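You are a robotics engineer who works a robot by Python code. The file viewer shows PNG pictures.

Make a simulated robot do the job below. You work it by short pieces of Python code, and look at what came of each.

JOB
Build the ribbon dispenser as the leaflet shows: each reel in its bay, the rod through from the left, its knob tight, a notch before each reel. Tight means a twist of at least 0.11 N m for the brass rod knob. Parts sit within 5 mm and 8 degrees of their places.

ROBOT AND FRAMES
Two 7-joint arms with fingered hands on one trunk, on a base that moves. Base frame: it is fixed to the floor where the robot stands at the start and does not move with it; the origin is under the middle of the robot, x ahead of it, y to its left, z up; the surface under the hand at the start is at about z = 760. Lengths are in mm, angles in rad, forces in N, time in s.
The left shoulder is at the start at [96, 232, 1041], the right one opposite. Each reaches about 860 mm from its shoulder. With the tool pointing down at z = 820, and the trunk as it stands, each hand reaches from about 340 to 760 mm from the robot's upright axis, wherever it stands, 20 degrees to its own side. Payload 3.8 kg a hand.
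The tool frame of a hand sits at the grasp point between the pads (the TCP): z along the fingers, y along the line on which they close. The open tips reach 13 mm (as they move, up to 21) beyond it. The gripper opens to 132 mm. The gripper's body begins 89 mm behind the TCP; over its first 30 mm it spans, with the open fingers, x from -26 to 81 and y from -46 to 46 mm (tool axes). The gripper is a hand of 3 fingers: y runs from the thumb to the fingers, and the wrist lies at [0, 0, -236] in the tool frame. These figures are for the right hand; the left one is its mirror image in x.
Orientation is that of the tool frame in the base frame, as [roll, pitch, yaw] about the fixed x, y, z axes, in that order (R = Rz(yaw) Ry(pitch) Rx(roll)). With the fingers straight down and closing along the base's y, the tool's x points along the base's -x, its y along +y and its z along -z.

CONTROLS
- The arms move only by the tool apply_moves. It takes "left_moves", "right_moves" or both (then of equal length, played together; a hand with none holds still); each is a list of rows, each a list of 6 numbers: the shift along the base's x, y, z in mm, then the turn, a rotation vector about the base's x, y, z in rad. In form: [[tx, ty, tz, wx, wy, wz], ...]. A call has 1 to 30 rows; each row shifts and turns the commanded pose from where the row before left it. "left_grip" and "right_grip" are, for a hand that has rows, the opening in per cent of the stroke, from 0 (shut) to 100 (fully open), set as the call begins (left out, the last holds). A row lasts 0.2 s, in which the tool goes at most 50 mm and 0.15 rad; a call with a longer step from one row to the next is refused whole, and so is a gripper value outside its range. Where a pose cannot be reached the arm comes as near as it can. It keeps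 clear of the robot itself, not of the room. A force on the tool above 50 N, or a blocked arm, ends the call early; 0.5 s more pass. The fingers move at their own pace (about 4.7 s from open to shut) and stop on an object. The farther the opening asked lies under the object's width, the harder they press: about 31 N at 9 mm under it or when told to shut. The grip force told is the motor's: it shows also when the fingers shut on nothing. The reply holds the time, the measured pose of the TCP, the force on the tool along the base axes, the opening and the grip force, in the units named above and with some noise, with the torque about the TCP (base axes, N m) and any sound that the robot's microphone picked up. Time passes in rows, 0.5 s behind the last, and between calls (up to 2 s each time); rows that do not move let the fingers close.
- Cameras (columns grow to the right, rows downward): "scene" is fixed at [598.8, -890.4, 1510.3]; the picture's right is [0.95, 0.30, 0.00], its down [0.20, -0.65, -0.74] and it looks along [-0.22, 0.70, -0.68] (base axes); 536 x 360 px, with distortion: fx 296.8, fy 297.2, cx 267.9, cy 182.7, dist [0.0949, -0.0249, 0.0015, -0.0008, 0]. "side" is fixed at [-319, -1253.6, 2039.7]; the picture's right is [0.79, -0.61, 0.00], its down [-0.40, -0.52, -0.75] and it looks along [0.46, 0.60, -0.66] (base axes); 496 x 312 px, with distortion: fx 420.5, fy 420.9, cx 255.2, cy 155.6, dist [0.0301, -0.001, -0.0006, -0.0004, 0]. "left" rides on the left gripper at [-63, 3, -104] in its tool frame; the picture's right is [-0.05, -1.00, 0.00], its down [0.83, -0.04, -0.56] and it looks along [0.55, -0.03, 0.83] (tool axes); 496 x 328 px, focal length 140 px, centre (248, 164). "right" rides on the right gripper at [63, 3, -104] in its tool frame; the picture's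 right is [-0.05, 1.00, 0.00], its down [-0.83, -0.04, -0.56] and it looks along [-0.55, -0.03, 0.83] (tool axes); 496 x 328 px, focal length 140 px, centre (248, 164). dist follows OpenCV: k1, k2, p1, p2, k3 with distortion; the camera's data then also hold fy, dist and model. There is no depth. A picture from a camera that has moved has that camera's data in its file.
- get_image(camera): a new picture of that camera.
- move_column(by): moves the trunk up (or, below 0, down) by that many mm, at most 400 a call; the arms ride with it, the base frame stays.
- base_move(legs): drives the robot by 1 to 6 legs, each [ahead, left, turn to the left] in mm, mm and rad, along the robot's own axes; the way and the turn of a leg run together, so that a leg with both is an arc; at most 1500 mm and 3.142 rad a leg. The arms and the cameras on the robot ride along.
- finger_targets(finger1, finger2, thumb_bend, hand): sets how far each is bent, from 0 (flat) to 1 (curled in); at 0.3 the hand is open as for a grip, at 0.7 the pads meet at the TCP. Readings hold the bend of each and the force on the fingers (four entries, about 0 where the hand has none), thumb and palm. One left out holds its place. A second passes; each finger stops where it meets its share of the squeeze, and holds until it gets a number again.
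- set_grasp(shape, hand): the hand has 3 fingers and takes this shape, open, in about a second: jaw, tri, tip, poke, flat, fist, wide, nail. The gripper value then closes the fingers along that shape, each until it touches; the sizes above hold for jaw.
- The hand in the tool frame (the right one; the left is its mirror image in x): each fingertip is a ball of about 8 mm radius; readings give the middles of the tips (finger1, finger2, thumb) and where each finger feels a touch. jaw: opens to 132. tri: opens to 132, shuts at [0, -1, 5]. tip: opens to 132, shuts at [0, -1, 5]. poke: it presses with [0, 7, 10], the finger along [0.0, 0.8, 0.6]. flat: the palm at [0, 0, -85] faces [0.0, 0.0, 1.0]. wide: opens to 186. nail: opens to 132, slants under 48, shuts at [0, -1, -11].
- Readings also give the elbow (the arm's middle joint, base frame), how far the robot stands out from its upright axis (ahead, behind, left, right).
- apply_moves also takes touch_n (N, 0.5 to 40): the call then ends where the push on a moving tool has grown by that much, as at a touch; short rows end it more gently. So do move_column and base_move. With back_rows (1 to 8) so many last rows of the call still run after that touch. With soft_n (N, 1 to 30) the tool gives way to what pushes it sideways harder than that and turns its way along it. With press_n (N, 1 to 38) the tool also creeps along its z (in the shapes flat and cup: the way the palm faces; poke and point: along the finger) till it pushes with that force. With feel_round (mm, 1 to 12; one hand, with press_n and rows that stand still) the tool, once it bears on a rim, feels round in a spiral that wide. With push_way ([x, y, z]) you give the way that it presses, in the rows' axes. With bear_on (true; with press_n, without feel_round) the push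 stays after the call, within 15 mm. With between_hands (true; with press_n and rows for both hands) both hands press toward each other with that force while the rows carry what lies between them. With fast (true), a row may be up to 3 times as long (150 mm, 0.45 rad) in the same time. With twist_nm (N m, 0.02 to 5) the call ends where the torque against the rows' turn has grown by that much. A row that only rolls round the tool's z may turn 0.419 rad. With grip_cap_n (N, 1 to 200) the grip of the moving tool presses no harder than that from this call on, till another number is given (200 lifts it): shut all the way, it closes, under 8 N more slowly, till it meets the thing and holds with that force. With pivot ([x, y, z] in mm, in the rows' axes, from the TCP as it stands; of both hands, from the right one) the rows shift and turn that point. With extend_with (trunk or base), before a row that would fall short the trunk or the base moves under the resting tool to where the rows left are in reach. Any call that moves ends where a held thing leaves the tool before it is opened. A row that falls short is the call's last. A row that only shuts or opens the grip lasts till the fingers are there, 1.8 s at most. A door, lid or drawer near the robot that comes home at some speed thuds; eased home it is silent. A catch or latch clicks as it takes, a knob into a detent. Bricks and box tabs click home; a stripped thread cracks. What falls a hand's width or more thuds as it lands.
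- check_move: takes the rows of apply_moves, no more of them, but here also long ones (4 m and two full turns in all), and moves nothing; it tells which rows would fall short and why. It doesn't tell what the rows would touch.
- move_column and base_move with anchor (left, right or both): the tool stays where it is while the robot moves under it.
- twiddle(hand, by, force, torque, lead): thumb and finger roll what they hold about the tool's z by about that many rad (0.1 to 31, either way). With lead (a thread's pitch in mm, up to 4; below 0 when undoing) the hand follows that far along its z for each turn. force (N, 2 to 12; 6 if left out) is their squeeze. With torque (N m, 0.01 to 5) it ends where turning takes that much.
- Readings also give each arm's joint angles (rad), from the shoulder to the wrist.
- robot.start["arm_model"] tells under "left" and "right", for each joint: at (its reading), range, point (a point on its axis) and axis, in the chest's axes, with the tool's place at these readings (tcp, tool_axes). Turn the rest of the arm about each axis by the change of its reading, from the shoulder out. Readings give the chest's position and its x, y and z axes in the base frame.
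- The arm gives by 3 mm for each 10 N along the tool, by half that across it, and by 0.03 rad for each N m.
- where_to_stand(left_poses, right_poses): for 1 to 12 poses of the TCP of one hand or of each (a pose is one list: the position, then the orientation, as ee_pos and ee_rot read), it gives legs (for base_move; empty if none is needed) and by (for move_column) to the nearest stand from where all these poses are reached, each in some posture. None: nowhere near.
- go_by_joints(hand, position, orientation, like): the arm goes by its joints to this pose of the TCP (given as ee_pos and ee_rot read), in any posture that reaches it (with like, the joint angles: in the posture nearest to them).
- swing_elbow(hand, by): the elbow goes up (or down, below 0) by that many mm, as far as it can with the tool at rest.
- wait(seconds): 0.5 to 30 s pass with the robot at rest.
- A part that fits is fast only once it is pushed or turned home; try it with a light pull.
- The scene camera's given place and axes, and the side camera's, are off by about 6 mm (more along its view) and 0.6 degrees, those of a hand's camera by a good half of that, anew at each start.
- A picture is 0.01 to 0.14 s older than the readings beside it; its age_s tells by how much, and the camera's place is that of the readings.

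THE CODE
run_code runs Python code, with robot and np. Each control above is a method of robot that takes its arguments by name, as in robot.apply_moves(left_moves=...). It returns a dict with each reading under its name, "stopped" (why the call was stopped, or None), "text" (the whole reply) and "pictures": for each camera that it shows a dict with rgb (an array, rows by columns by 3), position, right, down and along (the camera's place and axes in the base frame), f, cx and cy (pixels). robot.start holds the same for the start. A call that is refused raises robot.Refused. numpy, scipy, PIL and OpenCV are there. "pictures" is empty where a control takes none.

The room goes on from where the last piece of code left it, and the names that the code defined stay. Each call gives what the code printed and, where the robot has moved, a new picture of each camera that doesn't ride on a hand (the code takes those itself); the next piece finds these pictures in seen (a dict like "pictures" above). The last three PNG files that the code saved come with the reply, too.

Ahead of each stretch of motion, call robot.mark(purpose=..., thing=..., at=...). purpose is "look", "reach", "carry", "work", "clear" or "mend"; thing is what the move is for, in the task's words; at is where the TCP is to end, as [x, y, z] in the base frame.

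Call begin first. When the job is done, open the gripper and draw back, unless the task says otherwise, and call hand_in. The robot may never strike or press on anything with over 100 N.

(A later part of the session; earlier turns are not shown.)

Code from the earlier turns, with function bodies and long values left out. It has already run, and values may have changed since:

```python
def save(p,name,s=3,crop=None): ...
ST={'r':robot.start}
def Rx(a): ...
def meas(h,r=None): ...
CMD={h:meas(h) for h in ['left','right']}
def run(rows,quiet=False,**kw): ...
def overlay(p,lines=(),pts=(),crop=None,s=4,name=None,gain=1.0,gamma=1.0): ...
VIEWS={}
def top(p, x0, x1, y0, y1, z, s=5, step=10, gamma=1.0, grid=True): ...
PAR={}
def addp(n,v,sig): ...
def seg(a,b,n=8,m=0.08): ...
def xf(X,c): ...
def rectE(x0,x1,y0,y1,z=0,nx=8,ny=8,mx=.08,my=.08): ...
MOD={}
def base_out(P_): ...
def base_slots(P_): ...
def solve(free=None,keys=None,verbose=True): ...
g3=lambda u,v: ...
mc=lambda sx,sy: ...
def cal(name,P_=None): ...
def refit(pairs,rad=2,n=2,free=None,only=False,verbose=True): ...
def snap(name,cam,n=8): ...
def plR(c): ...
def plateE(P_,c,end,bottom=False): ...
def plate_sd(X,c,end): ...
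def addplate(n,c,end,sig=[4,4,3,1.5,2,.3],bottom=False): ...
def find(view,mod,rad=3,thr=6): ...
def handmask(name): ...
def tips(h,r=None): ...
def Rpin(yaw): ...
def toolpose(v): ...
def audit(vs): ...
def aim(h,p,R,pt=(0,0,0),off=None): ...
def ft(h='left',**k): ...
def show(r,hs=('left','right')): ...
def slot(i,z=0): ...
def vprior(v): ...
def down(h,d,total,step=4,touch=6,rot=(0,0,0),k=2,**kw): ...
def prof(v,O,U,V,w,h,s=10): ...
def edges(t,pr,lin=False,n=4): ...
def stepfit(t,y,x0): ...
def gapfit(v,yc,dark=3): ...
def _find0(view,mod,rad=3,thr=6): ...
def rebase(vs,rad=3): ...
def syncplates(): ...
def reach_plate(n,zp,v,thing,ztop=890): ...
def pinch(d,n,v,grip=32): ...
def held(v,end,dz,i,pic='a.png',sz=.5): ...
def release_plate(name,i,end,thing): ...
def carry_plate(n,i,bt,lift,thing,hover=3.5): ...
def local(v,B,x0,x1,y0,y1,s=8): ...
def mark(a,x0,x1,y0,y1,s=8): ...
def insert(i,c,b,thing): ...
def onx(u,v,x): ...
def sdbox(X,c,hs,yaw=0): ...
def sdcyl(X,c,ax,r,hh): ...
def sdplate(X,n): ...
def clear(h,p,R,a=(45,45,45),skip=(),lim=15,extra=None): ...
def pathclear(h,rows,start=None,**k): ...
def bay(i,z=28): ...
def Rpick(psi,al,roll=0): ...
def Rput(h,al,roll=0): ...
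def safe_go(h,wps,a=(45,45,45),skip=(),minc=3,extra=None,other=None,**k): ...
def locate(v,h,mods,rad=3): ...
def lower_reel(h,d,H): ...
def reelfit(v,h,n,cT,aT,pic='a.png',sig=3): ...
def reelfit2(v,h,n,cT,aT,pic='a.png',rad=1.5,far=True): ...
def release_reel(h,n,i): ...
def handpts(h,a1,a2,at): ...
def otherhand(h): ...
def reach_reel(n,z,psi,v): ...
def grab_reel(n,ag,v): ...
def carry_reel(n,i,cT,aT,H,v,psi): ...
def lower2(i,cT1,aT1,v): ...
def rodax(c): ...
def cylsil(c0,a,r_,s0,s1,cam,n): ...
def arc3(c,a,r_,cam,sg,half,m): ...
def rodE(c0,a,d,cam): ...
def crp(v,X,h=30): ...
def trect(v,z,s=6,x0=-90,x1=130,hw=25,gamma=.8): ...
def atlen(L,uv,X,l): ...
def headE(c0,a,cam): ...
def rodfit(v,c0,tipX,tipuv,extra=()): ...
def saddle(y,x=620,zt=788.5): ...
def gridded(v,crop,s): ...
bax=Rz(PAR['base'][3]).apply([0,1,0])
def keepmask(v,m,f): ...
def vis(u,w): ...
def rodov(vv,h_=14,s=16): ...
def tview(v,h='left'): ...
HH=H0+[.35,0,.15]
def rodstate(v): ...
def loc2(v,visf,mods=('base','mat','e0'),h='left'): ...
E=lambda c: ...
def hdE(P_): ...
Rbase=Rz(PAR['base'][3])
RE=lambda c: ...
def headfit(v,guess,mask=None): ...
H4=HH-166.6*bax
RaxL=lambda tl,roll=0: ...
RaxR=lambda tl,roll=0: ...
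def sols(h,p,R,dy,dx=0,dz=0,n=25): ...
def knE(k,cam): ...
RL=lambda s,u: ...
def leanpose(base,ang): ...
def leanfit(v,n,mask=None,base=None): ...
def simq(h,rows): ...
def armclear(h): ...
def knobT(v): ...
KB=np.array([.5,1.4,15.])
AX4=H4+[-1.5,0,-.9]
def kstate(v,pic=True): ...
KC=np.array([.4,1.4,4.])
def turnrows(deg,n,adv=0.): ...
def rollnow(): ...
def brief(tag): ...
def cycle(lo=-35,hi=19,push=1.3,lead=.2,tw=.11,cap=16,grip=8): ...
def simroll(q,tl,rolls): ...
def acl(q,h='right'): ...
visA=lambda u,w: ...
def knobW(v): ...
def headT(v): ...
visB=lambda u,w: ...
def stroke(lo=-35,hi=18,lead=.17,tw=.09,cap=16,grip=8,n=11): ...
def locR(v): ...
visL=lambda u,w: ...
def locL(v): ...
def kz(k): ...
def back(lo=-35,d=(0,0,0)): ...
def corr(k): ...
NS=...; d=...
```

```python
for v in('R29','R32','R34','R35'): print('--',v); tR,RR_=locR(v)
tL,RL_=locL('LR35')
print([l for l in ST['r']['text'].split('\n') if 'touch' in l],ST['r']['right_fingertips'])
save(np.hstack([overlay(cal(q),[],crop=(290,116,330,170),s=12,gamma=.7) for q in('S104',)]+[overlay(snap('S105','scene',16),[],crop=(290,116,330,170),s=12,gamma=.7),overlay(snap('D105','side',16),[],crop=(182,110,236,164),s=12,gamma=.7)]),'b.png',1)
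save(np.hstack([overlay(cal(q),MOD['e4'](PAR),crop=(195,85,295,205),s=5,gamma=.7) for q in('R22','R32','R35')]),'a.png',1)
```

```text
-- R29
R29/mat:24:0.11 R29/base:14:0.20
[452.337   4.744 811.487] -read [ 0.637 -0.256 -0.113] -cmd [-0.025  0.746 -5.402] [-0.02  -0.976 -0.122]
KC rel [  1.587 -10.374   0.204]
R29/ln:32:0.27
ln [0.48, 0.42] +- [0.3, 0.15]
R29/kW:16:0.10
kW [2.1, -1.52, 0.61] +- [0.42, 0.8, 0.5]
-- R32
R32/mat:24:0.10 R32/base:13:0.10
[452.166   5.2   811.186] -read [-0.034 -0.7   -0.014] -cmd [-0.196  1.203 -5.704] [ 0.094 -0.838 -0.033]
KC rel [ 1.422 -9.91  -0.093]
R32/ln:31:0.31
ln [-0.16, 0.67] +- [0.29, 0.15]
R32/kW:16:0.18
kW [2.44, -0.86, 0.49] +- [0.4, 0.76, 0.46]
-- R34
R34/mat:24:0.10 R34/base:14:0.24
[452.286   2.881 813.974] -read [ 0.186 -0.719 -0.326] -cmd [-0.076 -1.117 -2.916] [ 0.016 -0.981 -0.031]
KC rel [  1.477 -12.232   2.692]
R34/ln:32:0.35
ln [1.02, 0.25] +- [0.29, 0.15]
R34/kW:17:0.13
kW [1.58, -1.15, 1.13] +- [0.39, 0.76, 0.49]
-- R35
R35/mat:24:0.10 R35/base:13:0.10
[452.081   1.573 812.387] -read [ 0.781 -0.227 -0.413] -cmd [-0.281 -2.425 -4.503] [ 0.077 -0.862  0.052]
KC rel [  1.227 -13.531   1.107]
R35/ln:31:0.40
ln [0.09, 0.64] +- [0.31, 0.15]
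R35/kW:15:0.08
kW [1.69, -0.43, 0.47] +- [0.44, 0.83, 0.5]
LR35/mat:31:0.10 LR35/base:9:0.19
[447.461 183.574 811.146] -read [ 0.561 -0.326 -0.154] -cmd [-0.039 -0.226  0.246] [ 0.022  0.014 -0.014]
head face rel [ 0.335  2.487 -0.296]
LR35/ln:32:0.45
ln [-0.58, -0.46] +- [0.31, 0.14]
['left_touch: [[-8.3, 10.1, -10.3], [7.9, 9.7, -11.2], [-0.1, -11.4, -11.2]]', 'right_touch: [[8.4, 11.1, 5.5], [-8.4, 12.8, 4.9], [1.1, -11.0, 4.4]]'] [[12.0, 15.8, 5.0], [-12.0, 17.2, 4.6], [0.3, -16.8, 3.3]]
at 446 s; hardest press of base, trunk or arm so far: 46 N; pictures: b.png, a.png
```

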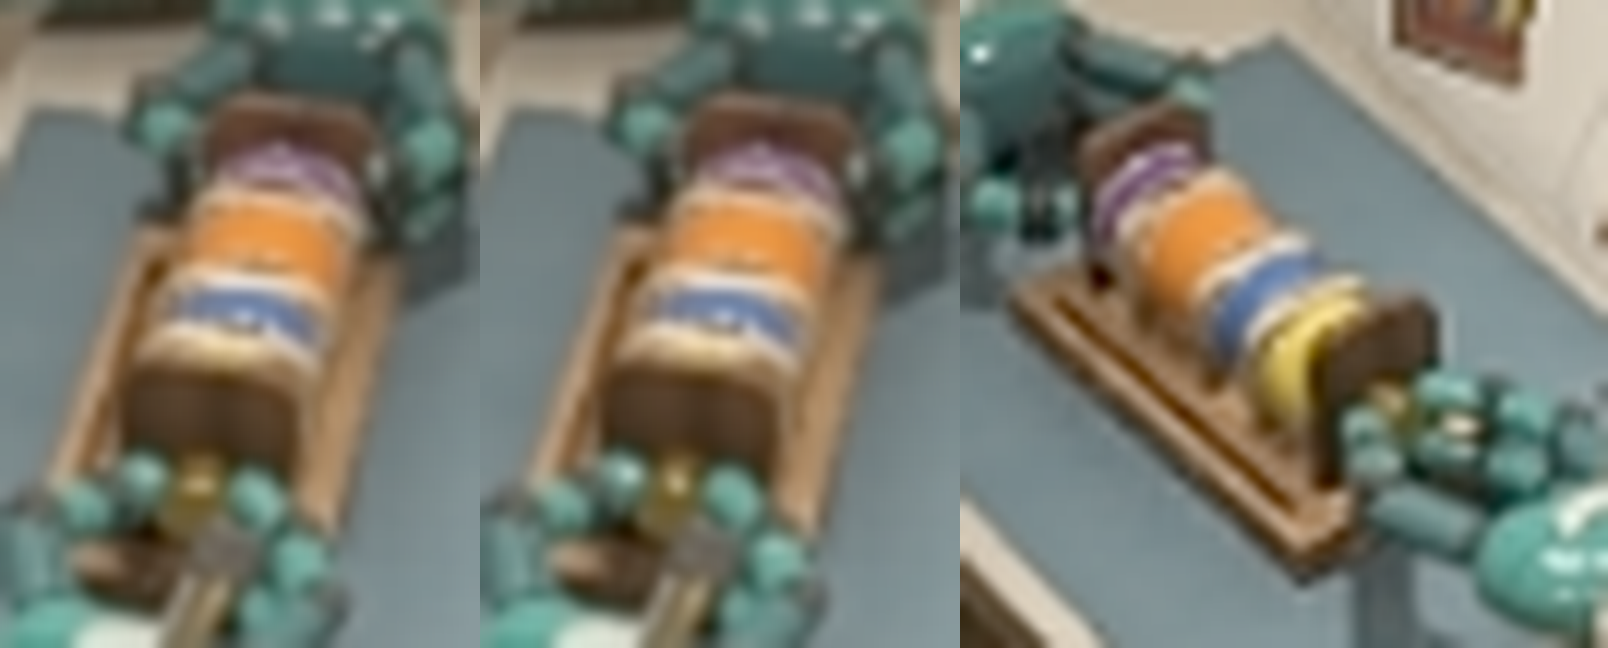

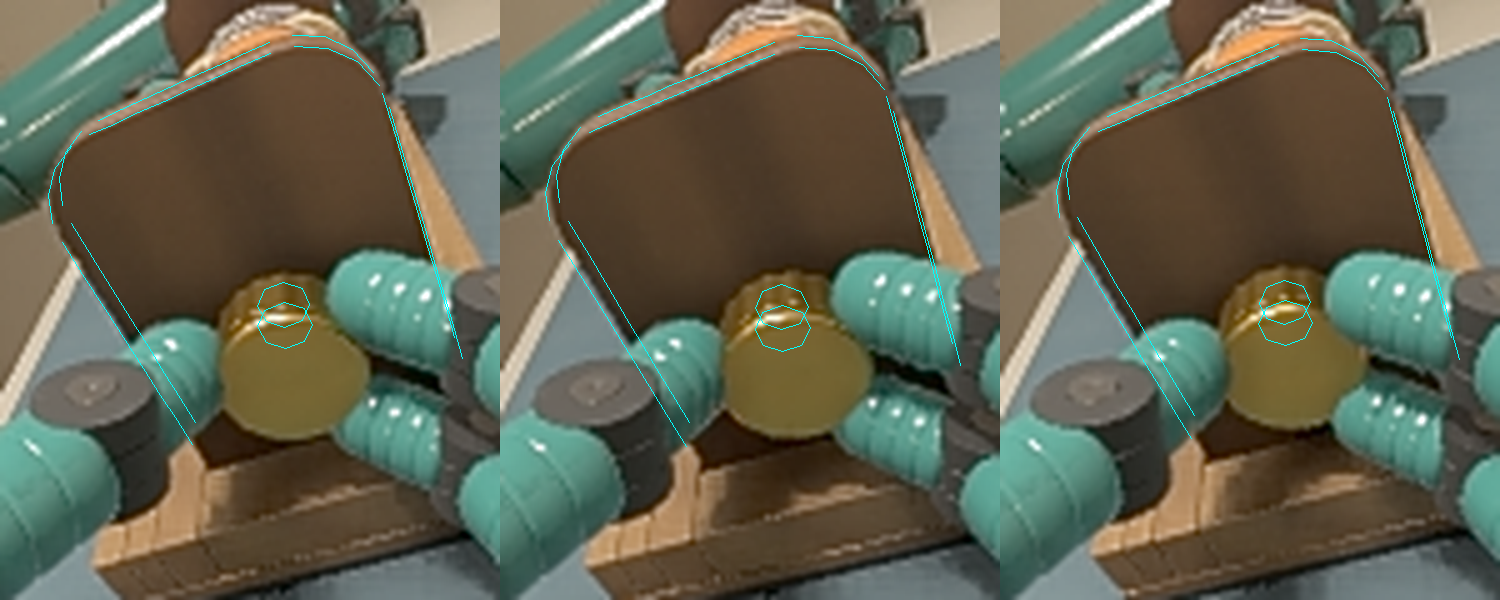

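```python
import io,contextlib
def corr2(v,ty=-9.6):
    with contextlib.redirect_stdout(io.StringIO()): tR,RR_=locR(v)
    CMD['right']=(tR,RR_); kc=Rbase.inv().apply(tR+RR_.apply(KC)-AX4); print('   KC',kc.round(1),'knob',PAR['kW'].round(1),'lean e4',PAR['ln'].round(1))
    return Rbase.apply(np.array([1.4,ty,1.0])-kc)
d=corr2('R35')
for i in range(5):
    ok=back(d=d) and stroke(); NS+=1
    v='R%d'%(36+i); kstate(v,True); h_=headT('L'+v); print('   head',h_)
    if not ok or h_[2]>-16.5: break
    d=corr2(v,-9.4+.15*i)
    if PAR['ln'][0]>3: break
print(NS,ST['r']['right_elbow']); print(ST['r']['text'][-300:])
```

```text
KC [  1.2 -13.5   1.1] knob [ 1.7 -0.5  0.5] lean e4 [0.1 0.6]
turn t 452.7 roll 18.5 kb [1.6 2.1 0.9] | R F [-0.11, 0.47, 0.29] Ty 0.03 ff [ 5.7  5.4 10.4] | L F [0.18, -0.41, -0.63] Ty 0.02 ff [ 8.4  8.6 13.6]  {}
knob bottom rel axis [1.559 2.149 0.926] L F [0.5, -0.6, -0.3] [0.0, 0.02, 0.04] [8.4, 8.6, 0.0, 0.0, 13.6, 0.0]
   head [  0.2    1.26 -18.53]
   KC [ 1.4 -9.7  1.4] knob [ 1.9 -0.6  1.2] lean e4 [2.9 0.6]
turn t 459.3 roll 17.6 kb [-0.2  3.2 -0.1] | R F [0.08, 0.04, -0.41] Ty -0.01 ff [ 8.4  7.6 14.7] | L F [-0.08, -0.22, -0.01] Ty 0.03 ff [ 8.4  8.6 13.4]  {}
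knob bottom rel axis [-0.218  3.203 -0.051] L F [-0.1, -0.7, 0.3] [0.0, 0.03, 0.03] [8.4, 8.6, 0.0, 0.0, 13.4, 0.1]
   head [  0.2    1.38 -18.57]
   KC [ 0.9 -8.9  0.8] knob [ 1.8 -0.6  1.5] lean e4 [3.1 0.6]
17 [395.2, -438.1, 1031.8]
wn, up): [-332.0, 149.0]
robot x, y, heading: [-16.8, -143.4, 0.002]
stands out: [535.0, 281.0, 604.0, 369.0]
chest position: [30.4, -143.5, 1031.4]
chest axes: [[0.8624, 0.0011, -0.5062], [-0.0013, 1.0, 0.0], [0.5062, 0.0007, 0.8624]]
hardest press of base, trunk or arm so far: 46 N
stops so far: 2
at 459 s; hardest press of base, trunk or arm so far: 46 N; pictures: scene, side, a.png
```

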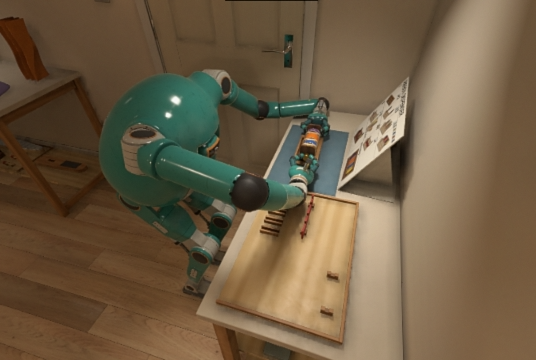

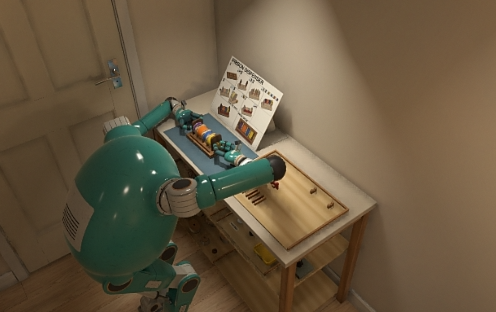

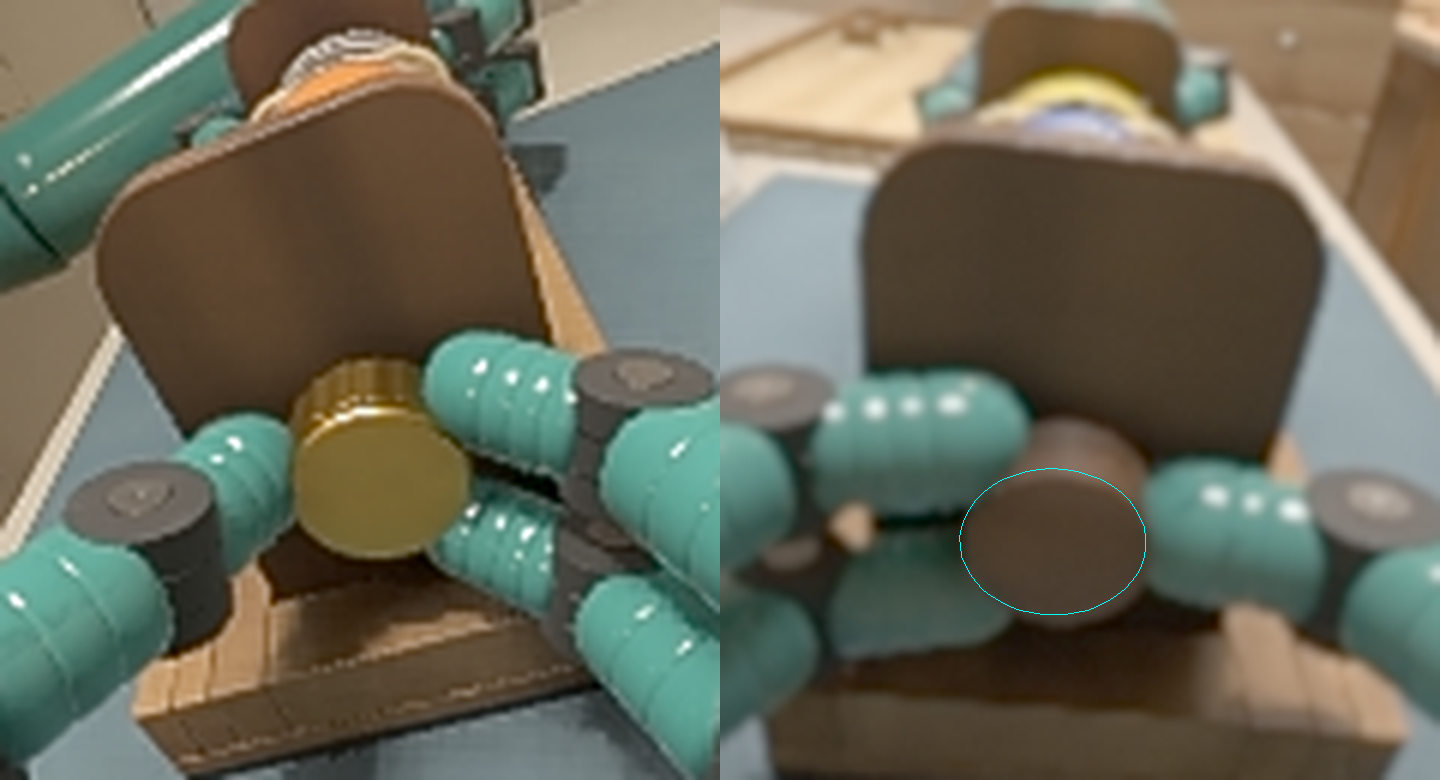

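```python
import inspect
kstate('R38')
print(ST['r']['text'])
d=corr2('R38',-10); print(d)
print(headT('LR38'))
```

```text
knob bottom rel axis [-0.218  3.203 -0.051] L F [-0.1, -0.7, 0.3] [0.0, 0.03, 0.03] [8.4, 8.6, 0.0, 0.0, 13.4, 0.1]
time: 459.3
left_ee_pos: [447.0, 183.9, 811.1]
left_ee_rot: [-2.186, 1.511, 2.557]
left_wrist_force: [-0.1, -0.7, 0.3]
left_mean force: [-0.08, -0.22, -0.01]
left_wrist_torque: [0.0, 0.03, 0.03]
left_width: 14.4
left_grasp_force: 16.0
left_shape: nail
left_bend: [0.72, 0.72, 0.55]
left_finger forces: [8.4, 8.6, 0.0, 0.0, 13.4, 0.1]
left_fingertips: [[-11.4, 13.5, -11.9], [12.4, 13.7, -10.3], [0.0, -17.4, -11.5]]
left_touch: [[-8.3, 9.2, -10.4], [8.0, 10.5, -10.7], [-0.1, -11.0, -11.6]]
left_joint angles: [0.677, 0.841, 0.33, 1.258, -0.885, 1.81, -2.979]
left_elbow: [158.2, 322.2, 810.6]
right_ee_pos: [450.7, 7.3, 812.0]
right_ee_rot: [-1.822, -1.253, 0.292]
right_wrist_force: [0.3, 0.3, -1.4]
right_mean force: [0.08, 0.04, -0.41]
right_wrist_torque: [-0.03, -0.01, -0.06]
right_width: 17.2
right_grasp_force: 15.7
right_shape: tip
right_bend: [0.65, 0.65, 0.65]
right_finger forces: [8.4, 7.6, 0.0, 0.0, 14.7, 0.0]
right_fingertips: [[12.2, 16.4, 5.0], [-11.8, 16.6, 4.7], [0.0, -17.3, 3.5]]
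right_touch: [[7.9, 12.2, 4.8], [-8.1, 11.9, 5.5], [0.3, -11.7, 3.1]]
right_joint angles: [2.056, 0.714, -2.049, 1.662, 1.187, 0.695, 2.143]
right_elbow: [395.2, -438.1, 1031.8]
right joints allow a turn about the tool's z of: [0.873, -6.283]
trunk travel left (down, up): [-332.0, 149.0]
robot x, y, heading: [-16.8, -143.4, 0.002]
stands out: [535.0, 281.0, 604.0, 369.0]
chest position: [30.4, -143.5, 1031.4]
chest axes: [[0.8624, 0.0011, -0.5062], [-0.0013, 1.0, 0.0], [0.5062, 0.0007, 0.8624]]
hardest press of base, trunk or arm so far: 46 N
stops so far: 2
   KC [ 0.9 -8.9  0.8] knob [ 1.7 -0.6  1.5] lean e4 [3.1 0.6]
[ 0.551 -1.087  0.223]
[  0.2    1.38 -18.59]
at 459 s; hardest press of base, trunk or arm so far: 46 N; pictures: a.png
```

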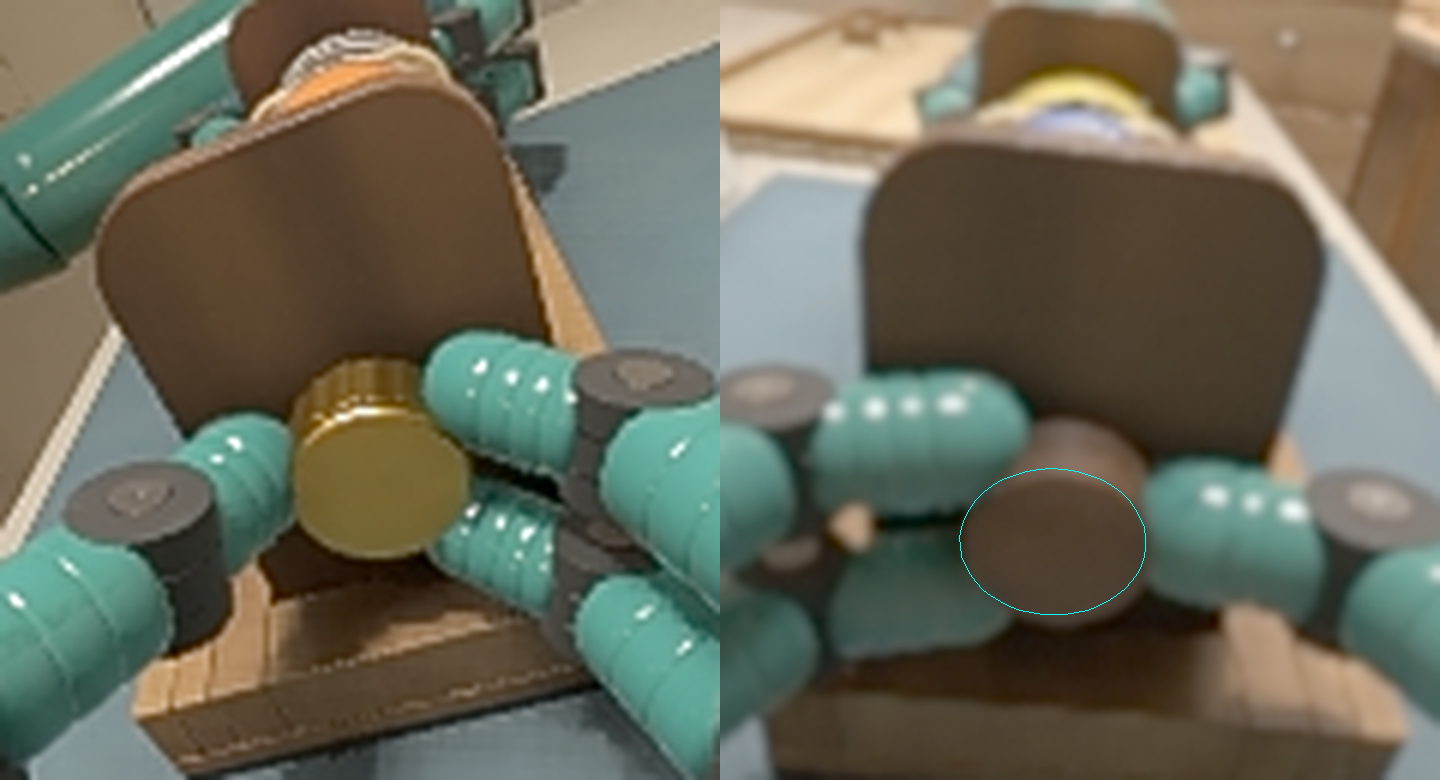

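```python
robot.mark(purpose='work',thing='brass rod knob',at=[float(x) for x in meas('right')[0]])
lastv='R38'; VN=38
def cycles(n,ty=-10,**kw):
    global lastv,VN,NS
    for i in range(n):
        d=corr2(lastv,ty)
        if np.abs(d).max()>3: print('big d',d); break
        ok=back(d=d) and stroke(**kw); NS+=1
        VN+=1; lastv='R%d'%VN; kstate(lastv,pic=(i==n-1 or not ok)); print('   NS',NS,'head',headT('L'+lastv))
        if not ok: break
    corr2(lastv,ty)
cycles(3)
```

```text
KC [ 0.9 -8.9  0.8] knob [ 1.7 -0.6  1.5] lean e4 [3.1 0.6]
turn t 466.0 roll 18.1 kb [1.6 2.5 0.1] | R F [0.13, 0.39, 1.1] Ty -0.02 ff [ 8.1  6.9 14.1] | L F [-0.08, -0.18, -0.44] Ty 0.02 ff [ 8.3  8.7 13.6]  {}
knob bottom rel axis [1.592 2.549 0.055] L F [0.2, 0.4, 0.7] [0.06, 0.02, 0.02] [8.3, 8.7, 0.0, 0.0, 13.6, 0.0]
   NS 18 head [  0.2    1.29 -18.52]
   KC [  1.6 -10.2   0.9] knob [ 2.1 -0.2  0.7] lean e4 [0.6 0.4]
turn t 472.7 roll 18.0 kb [ 0.7  2.3 -1. ] | R F [-0.07, 0.85, 0.45] Ty -0.03 ff [ 9.5  7.3 15.3] | L F [0.22, -1.38, 0.1] Ty 0.01 ff [ 8.1  8.6 13.4]  {}
knob bottom rel axis [ 0.711  2.272 -0.968] L F [0.1, -0.6, 0.0] [-0.03, 0.01, 0.04] [8.1, 8.6, 0.0, 0.0, 13.4, 0.1]
   NS 19 head [  0.2   1.3 -18.5]
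   KC [ 1.  -9.5  0.7] knob [ 1.6 -0.8  1.2] lean e4 [1.9 0.5]
turn t 479.1 roll 17.9 kb [ 1.3  0.7 -1.3] | R F [-0.19, 0.79, -0.81] Ty -0.02 ff [ 6.4  4.5 10.5] | L F [-0.52, -0.74, -0.42] Ty 0.02 ff [ 8.3  8.6 13.3]  {}
knob bottom rel axis [ 1.296  0.66  -1.331] L F [-0.2, -1.4, -0.6] [0.0, 0.02, 0.07] [8.3, 8.6, 0.0, 0.0, 13.3, 0.1]
   NS 20 head [  0.2    1.28 -18.51]
   KC [  1.5 -10.3   0.6] knob [-1.  -3.3  0.5] lean e4 [2.4 0.8]
at 479 s; hardest press of base, trunk or arm so far: 46 N; pictures: scene, side, a.png
```

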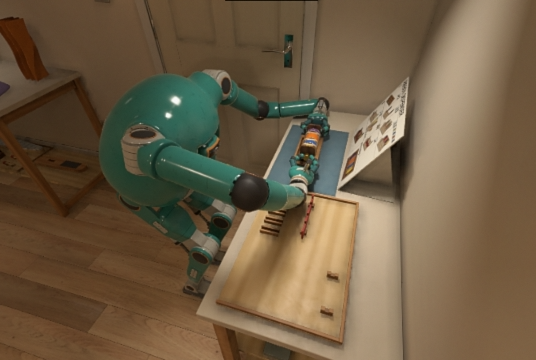

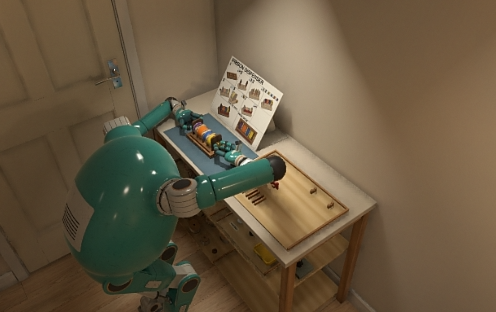

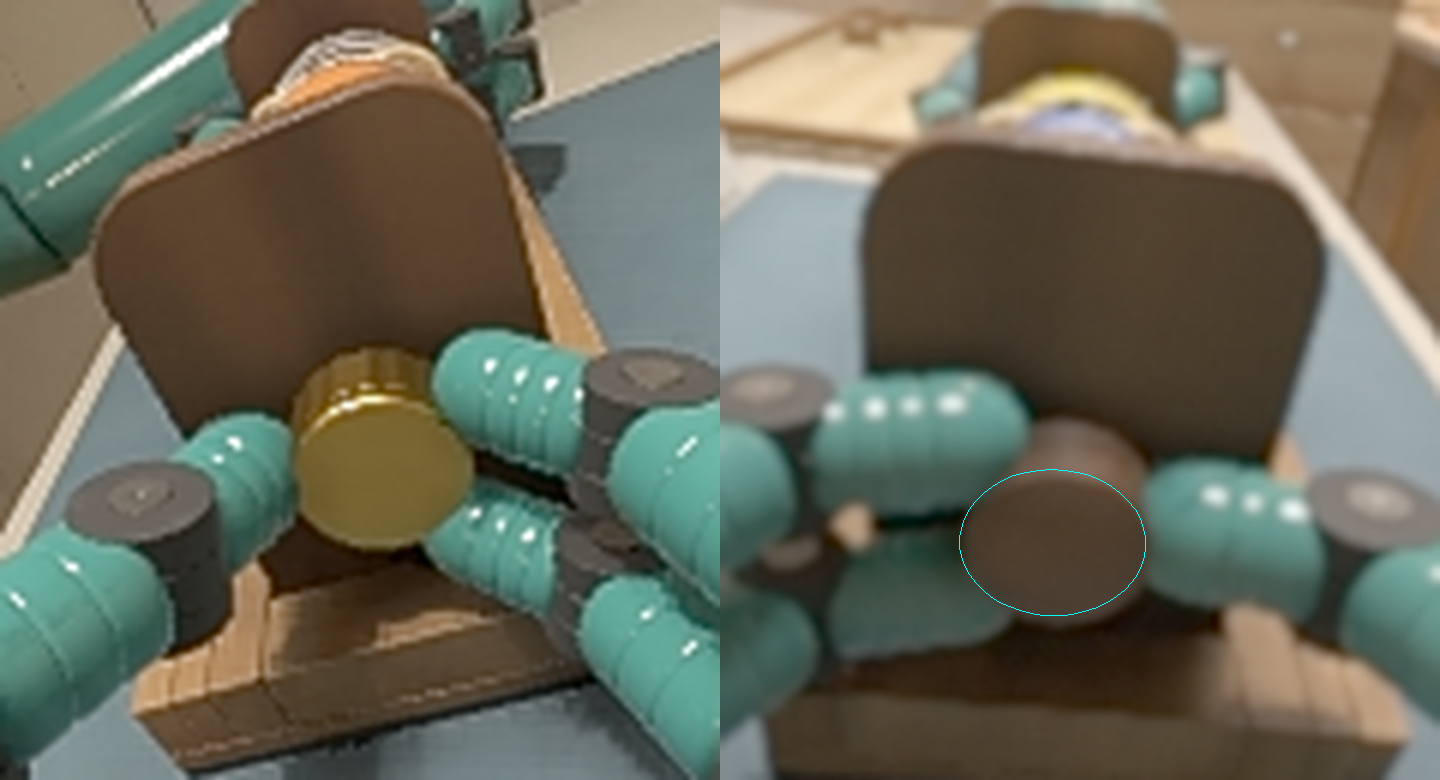

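```python
print(KC,KB,AX4,HH,H4)
r=ST['r']; print(r['right_fingertips'],r['right_touch'],r['right_width'],r['right_grasp_force'])
save(overlay(cal(lastv),MOD['kW'](PAR),crop=(215,120,285,190),s=12,gamma=.7),'a.png',1)
```

```text
[0.4 1.4 4. ] [ 0.5  1.4 15. ] [451.703  19.121 810.937] [448.401 185.652 811.837] [453.203  19.121 811.837]
[[11.9, 18.1, 5.0], [-11.8, 16.1, 4.8], [0.0, -17.7, 3.8]] [[8.0, 12.8, 4.6], [-6.7, 11.5, 3.0], [0.0, -10.7, 2.7]] 17.6 11.1
at 479 s; hardest press of base, trunk or arm so far: 46 N; pictures: a.png
```

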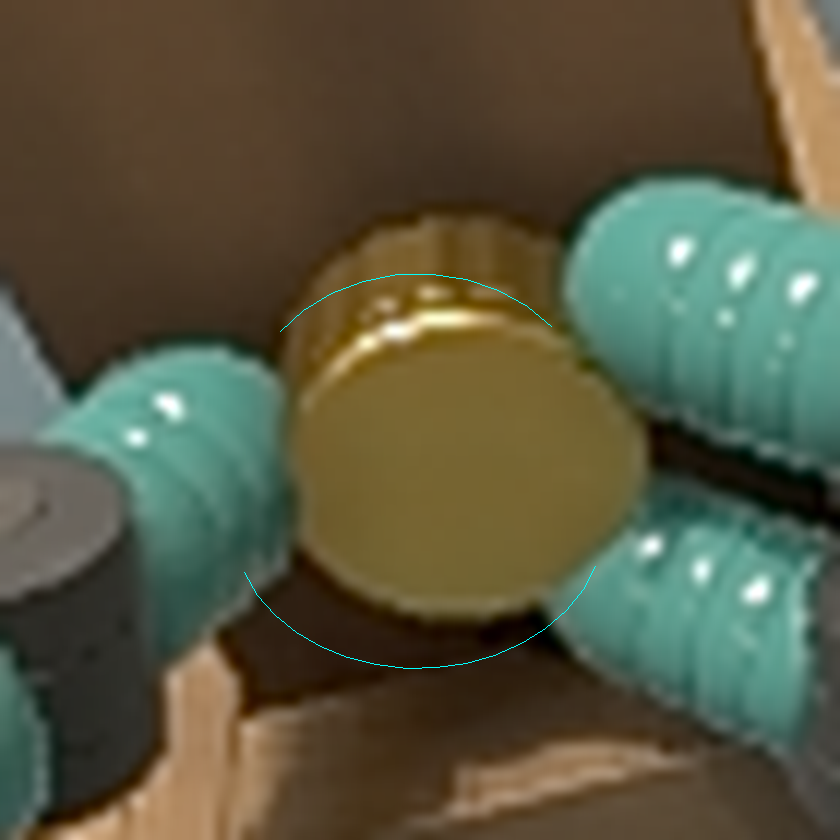

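```python
KW0=np.array([1.8,0.3,.8])
def knobW(v,k0=None):
    c=cal(v); addp('kW',list(KW0 if k0 is None else k0),[2,4,.5]); 
    def M(P_):
        b=AX4+Rbase.apply(P_['kW']); tp=b-bax*15.5; return [arc3(tp+bax,bax,12.7,c['position'],-1,75,16),arc3(b-bax*1.2,bax,12.7,c['position'],1,50,10)]
    MOD['kW']=M
    for it in range(4): find(v,'kW',2.5 if it<2 else 1.8,3); solve(free=['kW'],keys=[(v,'kW')],verbose=False)
    return PAR['kW'].copy()
for i in range(24,42):
    v='R%d'%i
    if v in VIEWS and 'v_'+v in PAR:
        k=knobW(v,[1.8,-2.3+(i-24)*.17,.8]); c=cal(v)['position']; X=AX4+Rbase.apply(k); d=Rbase.inv().apply(X-c)
        print(v,k.round(2),(k+d*(0.8-k[2])/d[2]).round(2))
save(overlay(cal(lastv),MOD['kW'](PAR),crop=(215,120,285,190),s=12,gamma=.7),'a.png',1)
```

```text
R24 [ 0.27 -1.98  1.  ] [ 0.2  -1.66  0.8 ]
R25 [ 0.95 -1.56  1.17] [ 0.83 -0.96  0.8 ]
R26 [ 2.28 -1.42  0.88] [ 2.25 -1.28  0.8 ]
R27 [ 3.32 -2.26  0.61] [ 3.38 -2.57  0.8 ]
R28 [ 2.97 -2.2   0.61] [ 3.03 -2.51  0.8 ]
R29 [ 2.19 -1.78  0.79] [ 2.19 -1.8   0.8 ]
R30 [ 1.92 -2.92  0.57] [ 2.   -3.29  0.8 ]
R31 [ 2.06 -1.49  0.55] [ 2.14 -1.9   0.8 ]
R32 [ 2.49 -1.03  0.61] [ 2.55 -1.33  0.8 ]
R33 [ 3.18 -0.6   0.8 ] [ 3.18 -0.61  0.8 ]
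R34 [ 1.52 -0.97  1.02] [ 1.45 -0.63  0.8 ]
R35 [ 1.7  -0.64  0.61] [ 1.76 -0.94  0.8 ]
R36 [ 1.77 -0.41  1.04] [ 1.69 -0.03  0.8 ]
R37 [ 1.53 -0.04  1.13] [1.42 0.49 0.8 ]
R38 [ 1.57 -0.1   1.17] [1.45 0.48 0.8 ]
R39 [ 2.13 -0.21  0.78] [ 2.14 -0.25  0.8 ]
R40 [ 1.52 -0.58  1.01] [ 1.46 -0.24  0.8 ]
R41 [2.32 0.67 1.21] [2.19 1.34 0.8 ]
at 479 s; hardest press of base, trunk or arm so far: 46 N; pictures: a.png
```

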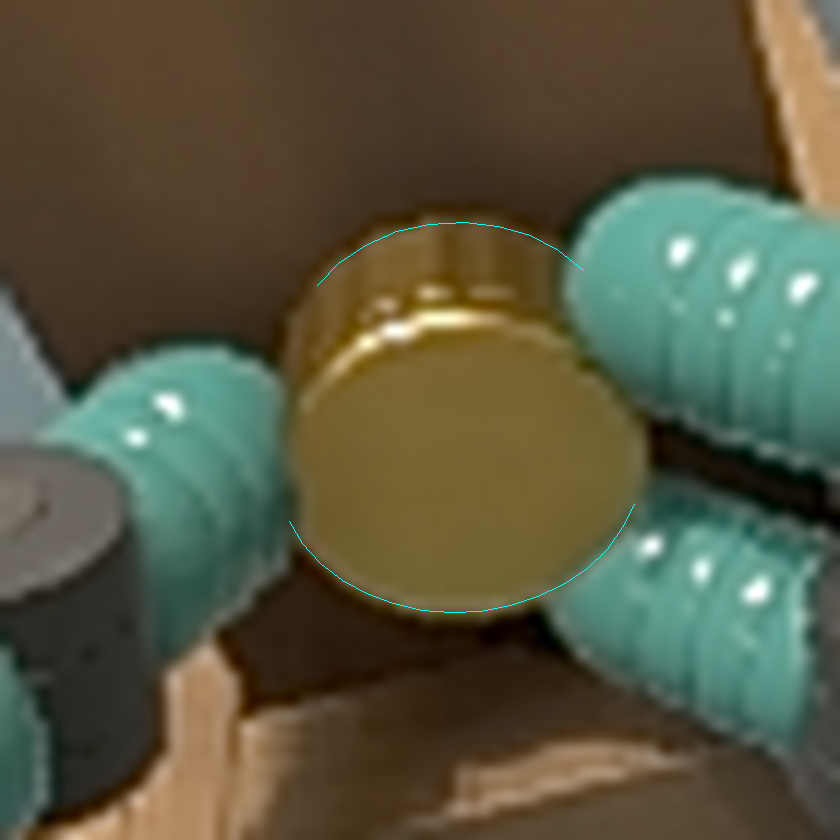

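```python
for v in ['LR38','LR39','LR40','LR41']:
    locL(v); print(PAR['ln'])
print(CMD['left'][0],meas('left')[0])
```

```text
LR38/mat:31:0.11 LR38/base:9:0.19
[447.28  183.51  810.926] -read [ 0.28  -0.39  -0.174] -cmd [-0.22  -0.29   0.026] [-0.037 -0.023  0.022]
head face rel [ 0.181  2.48  -0.535]
LR38/ln:32:0.40
ln [-0.37, -0.74] +- [0.27, 0.14]
[-0.371 -0.742]
LR39/mat:31:0.10 LR39/base:9:0.11
[447.418 183.376 810.998] -read [ 0.418 -0.524 -0.202] -cmd [-0.082 -0.424  0.098] [ 0.     0.001 -0.   ]
head face rel [ 0.232  2.271 -0.45 ]
LR39/ln:32:0.48
ln [-0.48, -0.6] +- [0.32, 0.14]
[-0.482 -0.596]
LR40/mat:31:0.10 LR40/base:9:0.20
[447.432 183.255 811.079] -read [ 0.432 -0.445 -0.021] -cmd [-0.068 -0.545  0.179] [0.004 0.033 0.028]
head face rel [ 0.243  2.13  -0.368]
LR40/ln:32:0.54
ln [-0.69, -0.52] +- [0.31, 0.15]
[-0.686 -0.519]
LR41/mat:31:0.10 LR41/base:9:0.18
[447.377 183.281 810.989] -read [ 0.377 -0.519 -0.111] -cmd [-0.123 -0.519  0.089] [-0.017  0.005  0.071]
head face rel [ 0.155  2.169 -0.464]
LR41/ln:32:0.49
ln [-0.53, -0.68] +- [0.3, 0.14]
[-0.529 -0.681]
[447.5 183.8 810.9] [447.  183.8 811.1]
at 479 s; hardest press of base, trunk or arm so far: 46 N; pictures: none, as the robot has not moved
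```

```python
def back(lo=-35,d=(0,0,0),dl=None):
    rows=np.array(turnrows(lo-rollnow(),9)); rows[:4,:3]+=np.array(d)/4
    mv={'right_moves':[[0]*6]+rows.tolist()}
    if dl is not None:
        L=np.zeros((10,6)); L[2:8,:3]=np.array(dl)/6; mv['left_moves']=L.tolist()
    r=run(mv,right_grip=20,quiet=True); c_=acl(np.array(r['right_joint angles']))
    if r['stopped'] or max(r['right_finger forces'])>1 or c_<5 or r['right_elbow'][2]<900: brief('back'); print(c_,r['right_elbow']); return False
    return True
d=corr2(lastv,-10.3); print(d)
ok=back(d=d,dl=-1.5*bax+[0,0,.2]) and stroke(); NS+=1; KW0=np.array([1.8,-.4,.8])
VN+=1; lastv='R%d'%VN; kstate(lastv); locL('L'+lastv); corr2(lastv,-10); print(ST['r']['left_elbow'])
```

```text
KC [  1.5 -10.3   0.6] knob [2.3 0.7 1.2] lean e4 [2.4 0.8]
[-0.055  0.     0.388]
turn t 485.2 roll 1.0 kb [ 2.7  2.3 -0.4] | R F [-0.8, 0.7, -0.1] Ty -0.07 ff [ 8.4  7.9 14.6] | L F [-0.5, 0.0, -0.1] Ty 0.08 ff [ 8.7  9.9 13. ] stopped in row 9 (right hand): the torque grew by the amount asked; the commanded pose is now the measured one {'stopped in row 9 (right hand)': 'the torque grew by the amount asked; the commanded pose is now the measured one'}
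knob bottom rel axis [ 2.676  2.322 -0.408] L F [-0.5, 0.0, -0.1] [0.02, 0.08, 0.04] [8.7, 9.9, 0.1, 0.1, 13.0, 0.0]
LR42/mat:31:0.10 LR42/base:9:0.21
[447.422 181.938 811.023] -read [-0.678  0.138 -0.377] -cmd [-0.121 -0.362 -0.077] [ 0.044  0.156 -0.051]
head face rel [ 0.242  0.842 -0.414]
LR42/ln:32:0.49
ln [-1.11, -0.33] +- [0.29, 0.15]
   KC [ 2.5 -9.6  0.3] knob [ 3.  -1.4  0.7] lean e4 [-0.   0.8]
[158.6, 324.6, 807.3]
at 485 s; hardest press of base, trunk or arm so far: 46 N; pictures: scene, side, a.png
```

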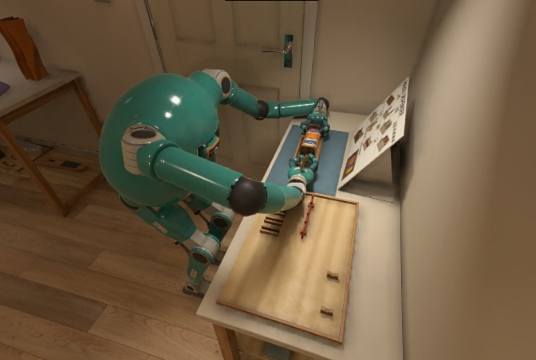

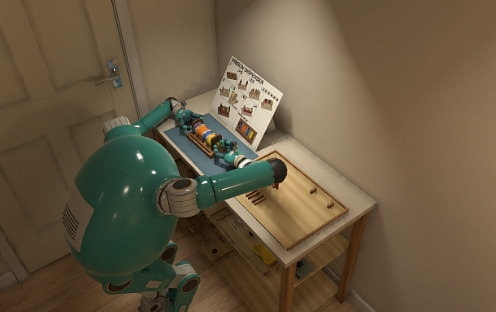

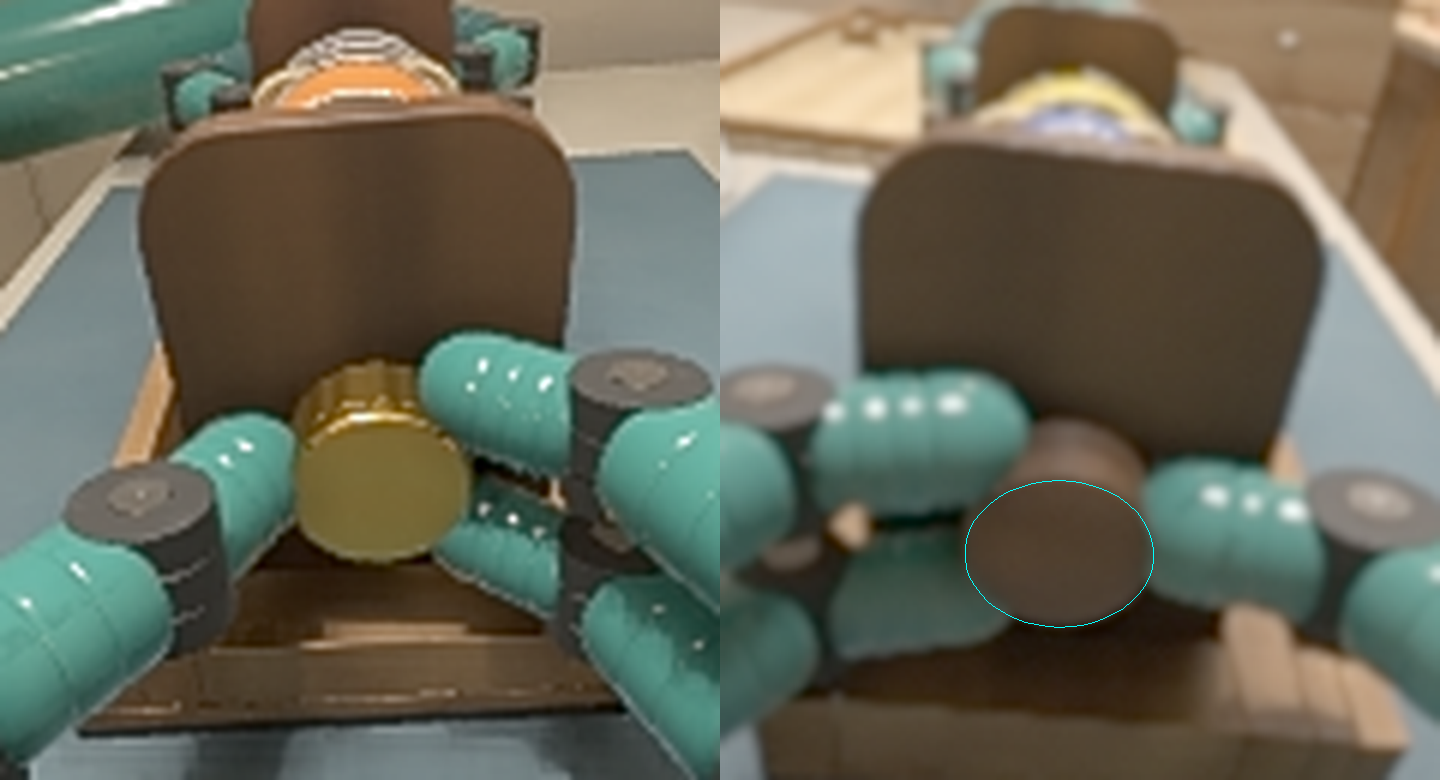

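```python
g=robot.get_image(camera='right'); print([k for k in g]); print(g['text'][:600])
```

```text
['stopped', 'text', 'taken', 'pictures']
taken
at 485 s; hardest press of base, trunk or arm so far: 46 N; pictures: none, as the robot has not moved
```

```python
robot.mark(purpose='work',thing='brass rod knob',at=[float(x) for x in meas('right')[0]])
r=run({'left_moves':[[0]*6]*3,'right_moves':[[0]*6]*3},left_grip=0,right_grip=0,grip_cap_n=24,quiet=True); brief('firm')
def tq(n=3):
    T=[[ST['r']['left_wrist_torque'][1],-ST['r']['right_wrist_torque'][1]]]
    for i in range(n):
        r=robot.wait(seconds=.5); ST['r']=r; T.append([r['left_wrist_torque'][1],-r['right_wrist_torque'][1]])
    T=np.array(T); print('twist L',T[:,0],'R',T[:,1],'mean %.3f'%T.mean()); return T.mean()
tq(2); brief('w')
VN+=1; lastv='R%d'%VN; kstate(lastv); print(headT('L'+lastv)); r=ST['r']; print(r['right_touch'],r['left_touch'],r['left_grasp_force'],r['right_grasp_force'],r['left_elbow'])
```

```text
firm t 485.9 roll 0.9 kb [ 2.6  2.5 -0.4] | R F [0.1, 0.9, 0.46] Ty -0.05 ff [11.5 12.  21.2] | L F [-0.25, -0.87, 0.34] Ty 0.07 ff [11.7 14.  19.5]  {}
twist L [0.07 0.07 0.06] R [0.05 0.08 0.07] mean 0.067
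w t 486.9 roll 0.9 kb [ 2.7  2.5 -0.4] | R F [0.01, 1.41, -0.02] Ty -0.07 ff [11.5 12.1 21.4] | L F [-0.2, -1.05, 0.59] Ty 0.06 ff [11.8 13.9 19.6]  {}
knob bottom rel axis [ 2.651  2.526 -0.393] L F [0.2, -1.8, 0.3] [-0.02, 0.06, 0.03] [11.8, 13.9, 0.0, 0.0, 19.6, 0.0]
[  0.2    1.58 -18.72]
[[8.0, 10.5, 5.8], [-9.2, 12.7, 5.3], [-1.2, -10.5, 3.4]] [[-8.6, 10.2, -8.6], [8.2, 10.7, -10.0], [0.1, -10.8, -12.0]] 24.0 24.0 [158.6, 324.6, 807.3]
at 487 s; hardest press of base, trunk or arm so far: 46 N; pictures: scene, side, a.png
```

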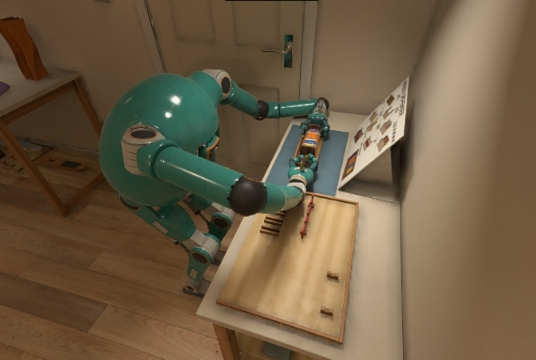

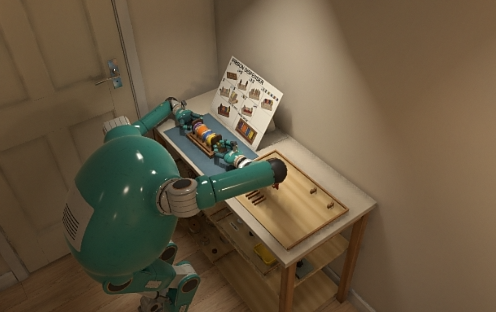

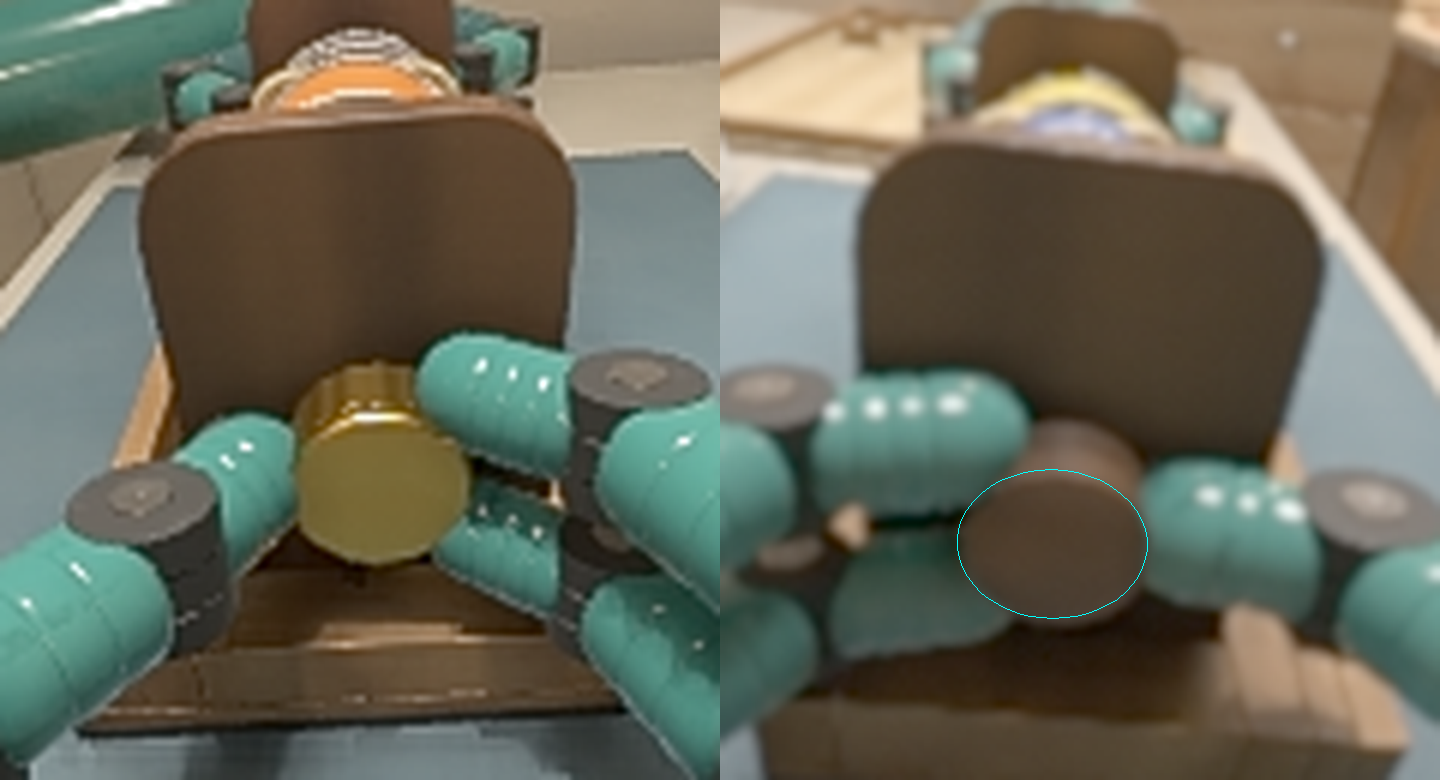

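```python
d=corr2(lastv,-9.8); print(d)
rows=np.array(turnrows(17,10,.05)); rows[:,:3]+=np.array([-.6,-.1,.3])/10
r=run({'right_moves':rows.tolist()},twist_nm=.09,quiet=True); brief('tight'); tq(3); brief('w')
VN+=1; lastv='R%d'%VN; kstate(lastv); print(headT('L'+lastv)); corr2(lastv)
```

```text
KC [ 2.7 -9.4  0.2] knob [ 3.4 -1.5  0.7] lean e4 [-0.2  1. ]
[-1.324 -0.416  0.75 ]
tight t 489.5 roll 10.7 kb [0.9 2.4 0.1] | R F [0.5, -0.2, -0.5] Ty -0.13 ff [13.1 12.  21.6] | L F [-0.4, 0.3, 0.2] Ty 0.11 ff [12.1 16.8 19.9] stopped in row 7 (right hand): the torque grew by the amount asked; the commanded pose is now the measured one {'stopped in row 7 (right hand)': 'the torque grew by the amount asked; the commanded pose is now the measured one'}
twist L [0.11 0.15 0.11 0.16] R [0.13 0.13 0.17 0.13] mean 0.136
w t 491.0 roll 10.7 kb [0.9 2.4 0.1] | R F [0.04, 0.29, 0.21] Ty -0.13 ff [13.1 12.2 21.8] | L F [0.02, 0.02, 0.01] Ty 0.16 ff [12.  16.7 20. ]  {}
knob bottom rel axis [0.887 2.376 0.124] L F [-0.5, 0.2, 0.1] [0.04, 0.16, 0.03] [12.0, 16.7, 0.1, 0.1, 20.0, 0.1]
[  0.2    1.75 -18.98]
   KC [ 1.8 -9.4  0.9] knob [ 2.1 -1.2  0.9] lean e4 [ 1.1 -0. ]
at 491 s; hardest press of base, trunk or arm so far: 46 N; pictures: scene, side, a.png
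```

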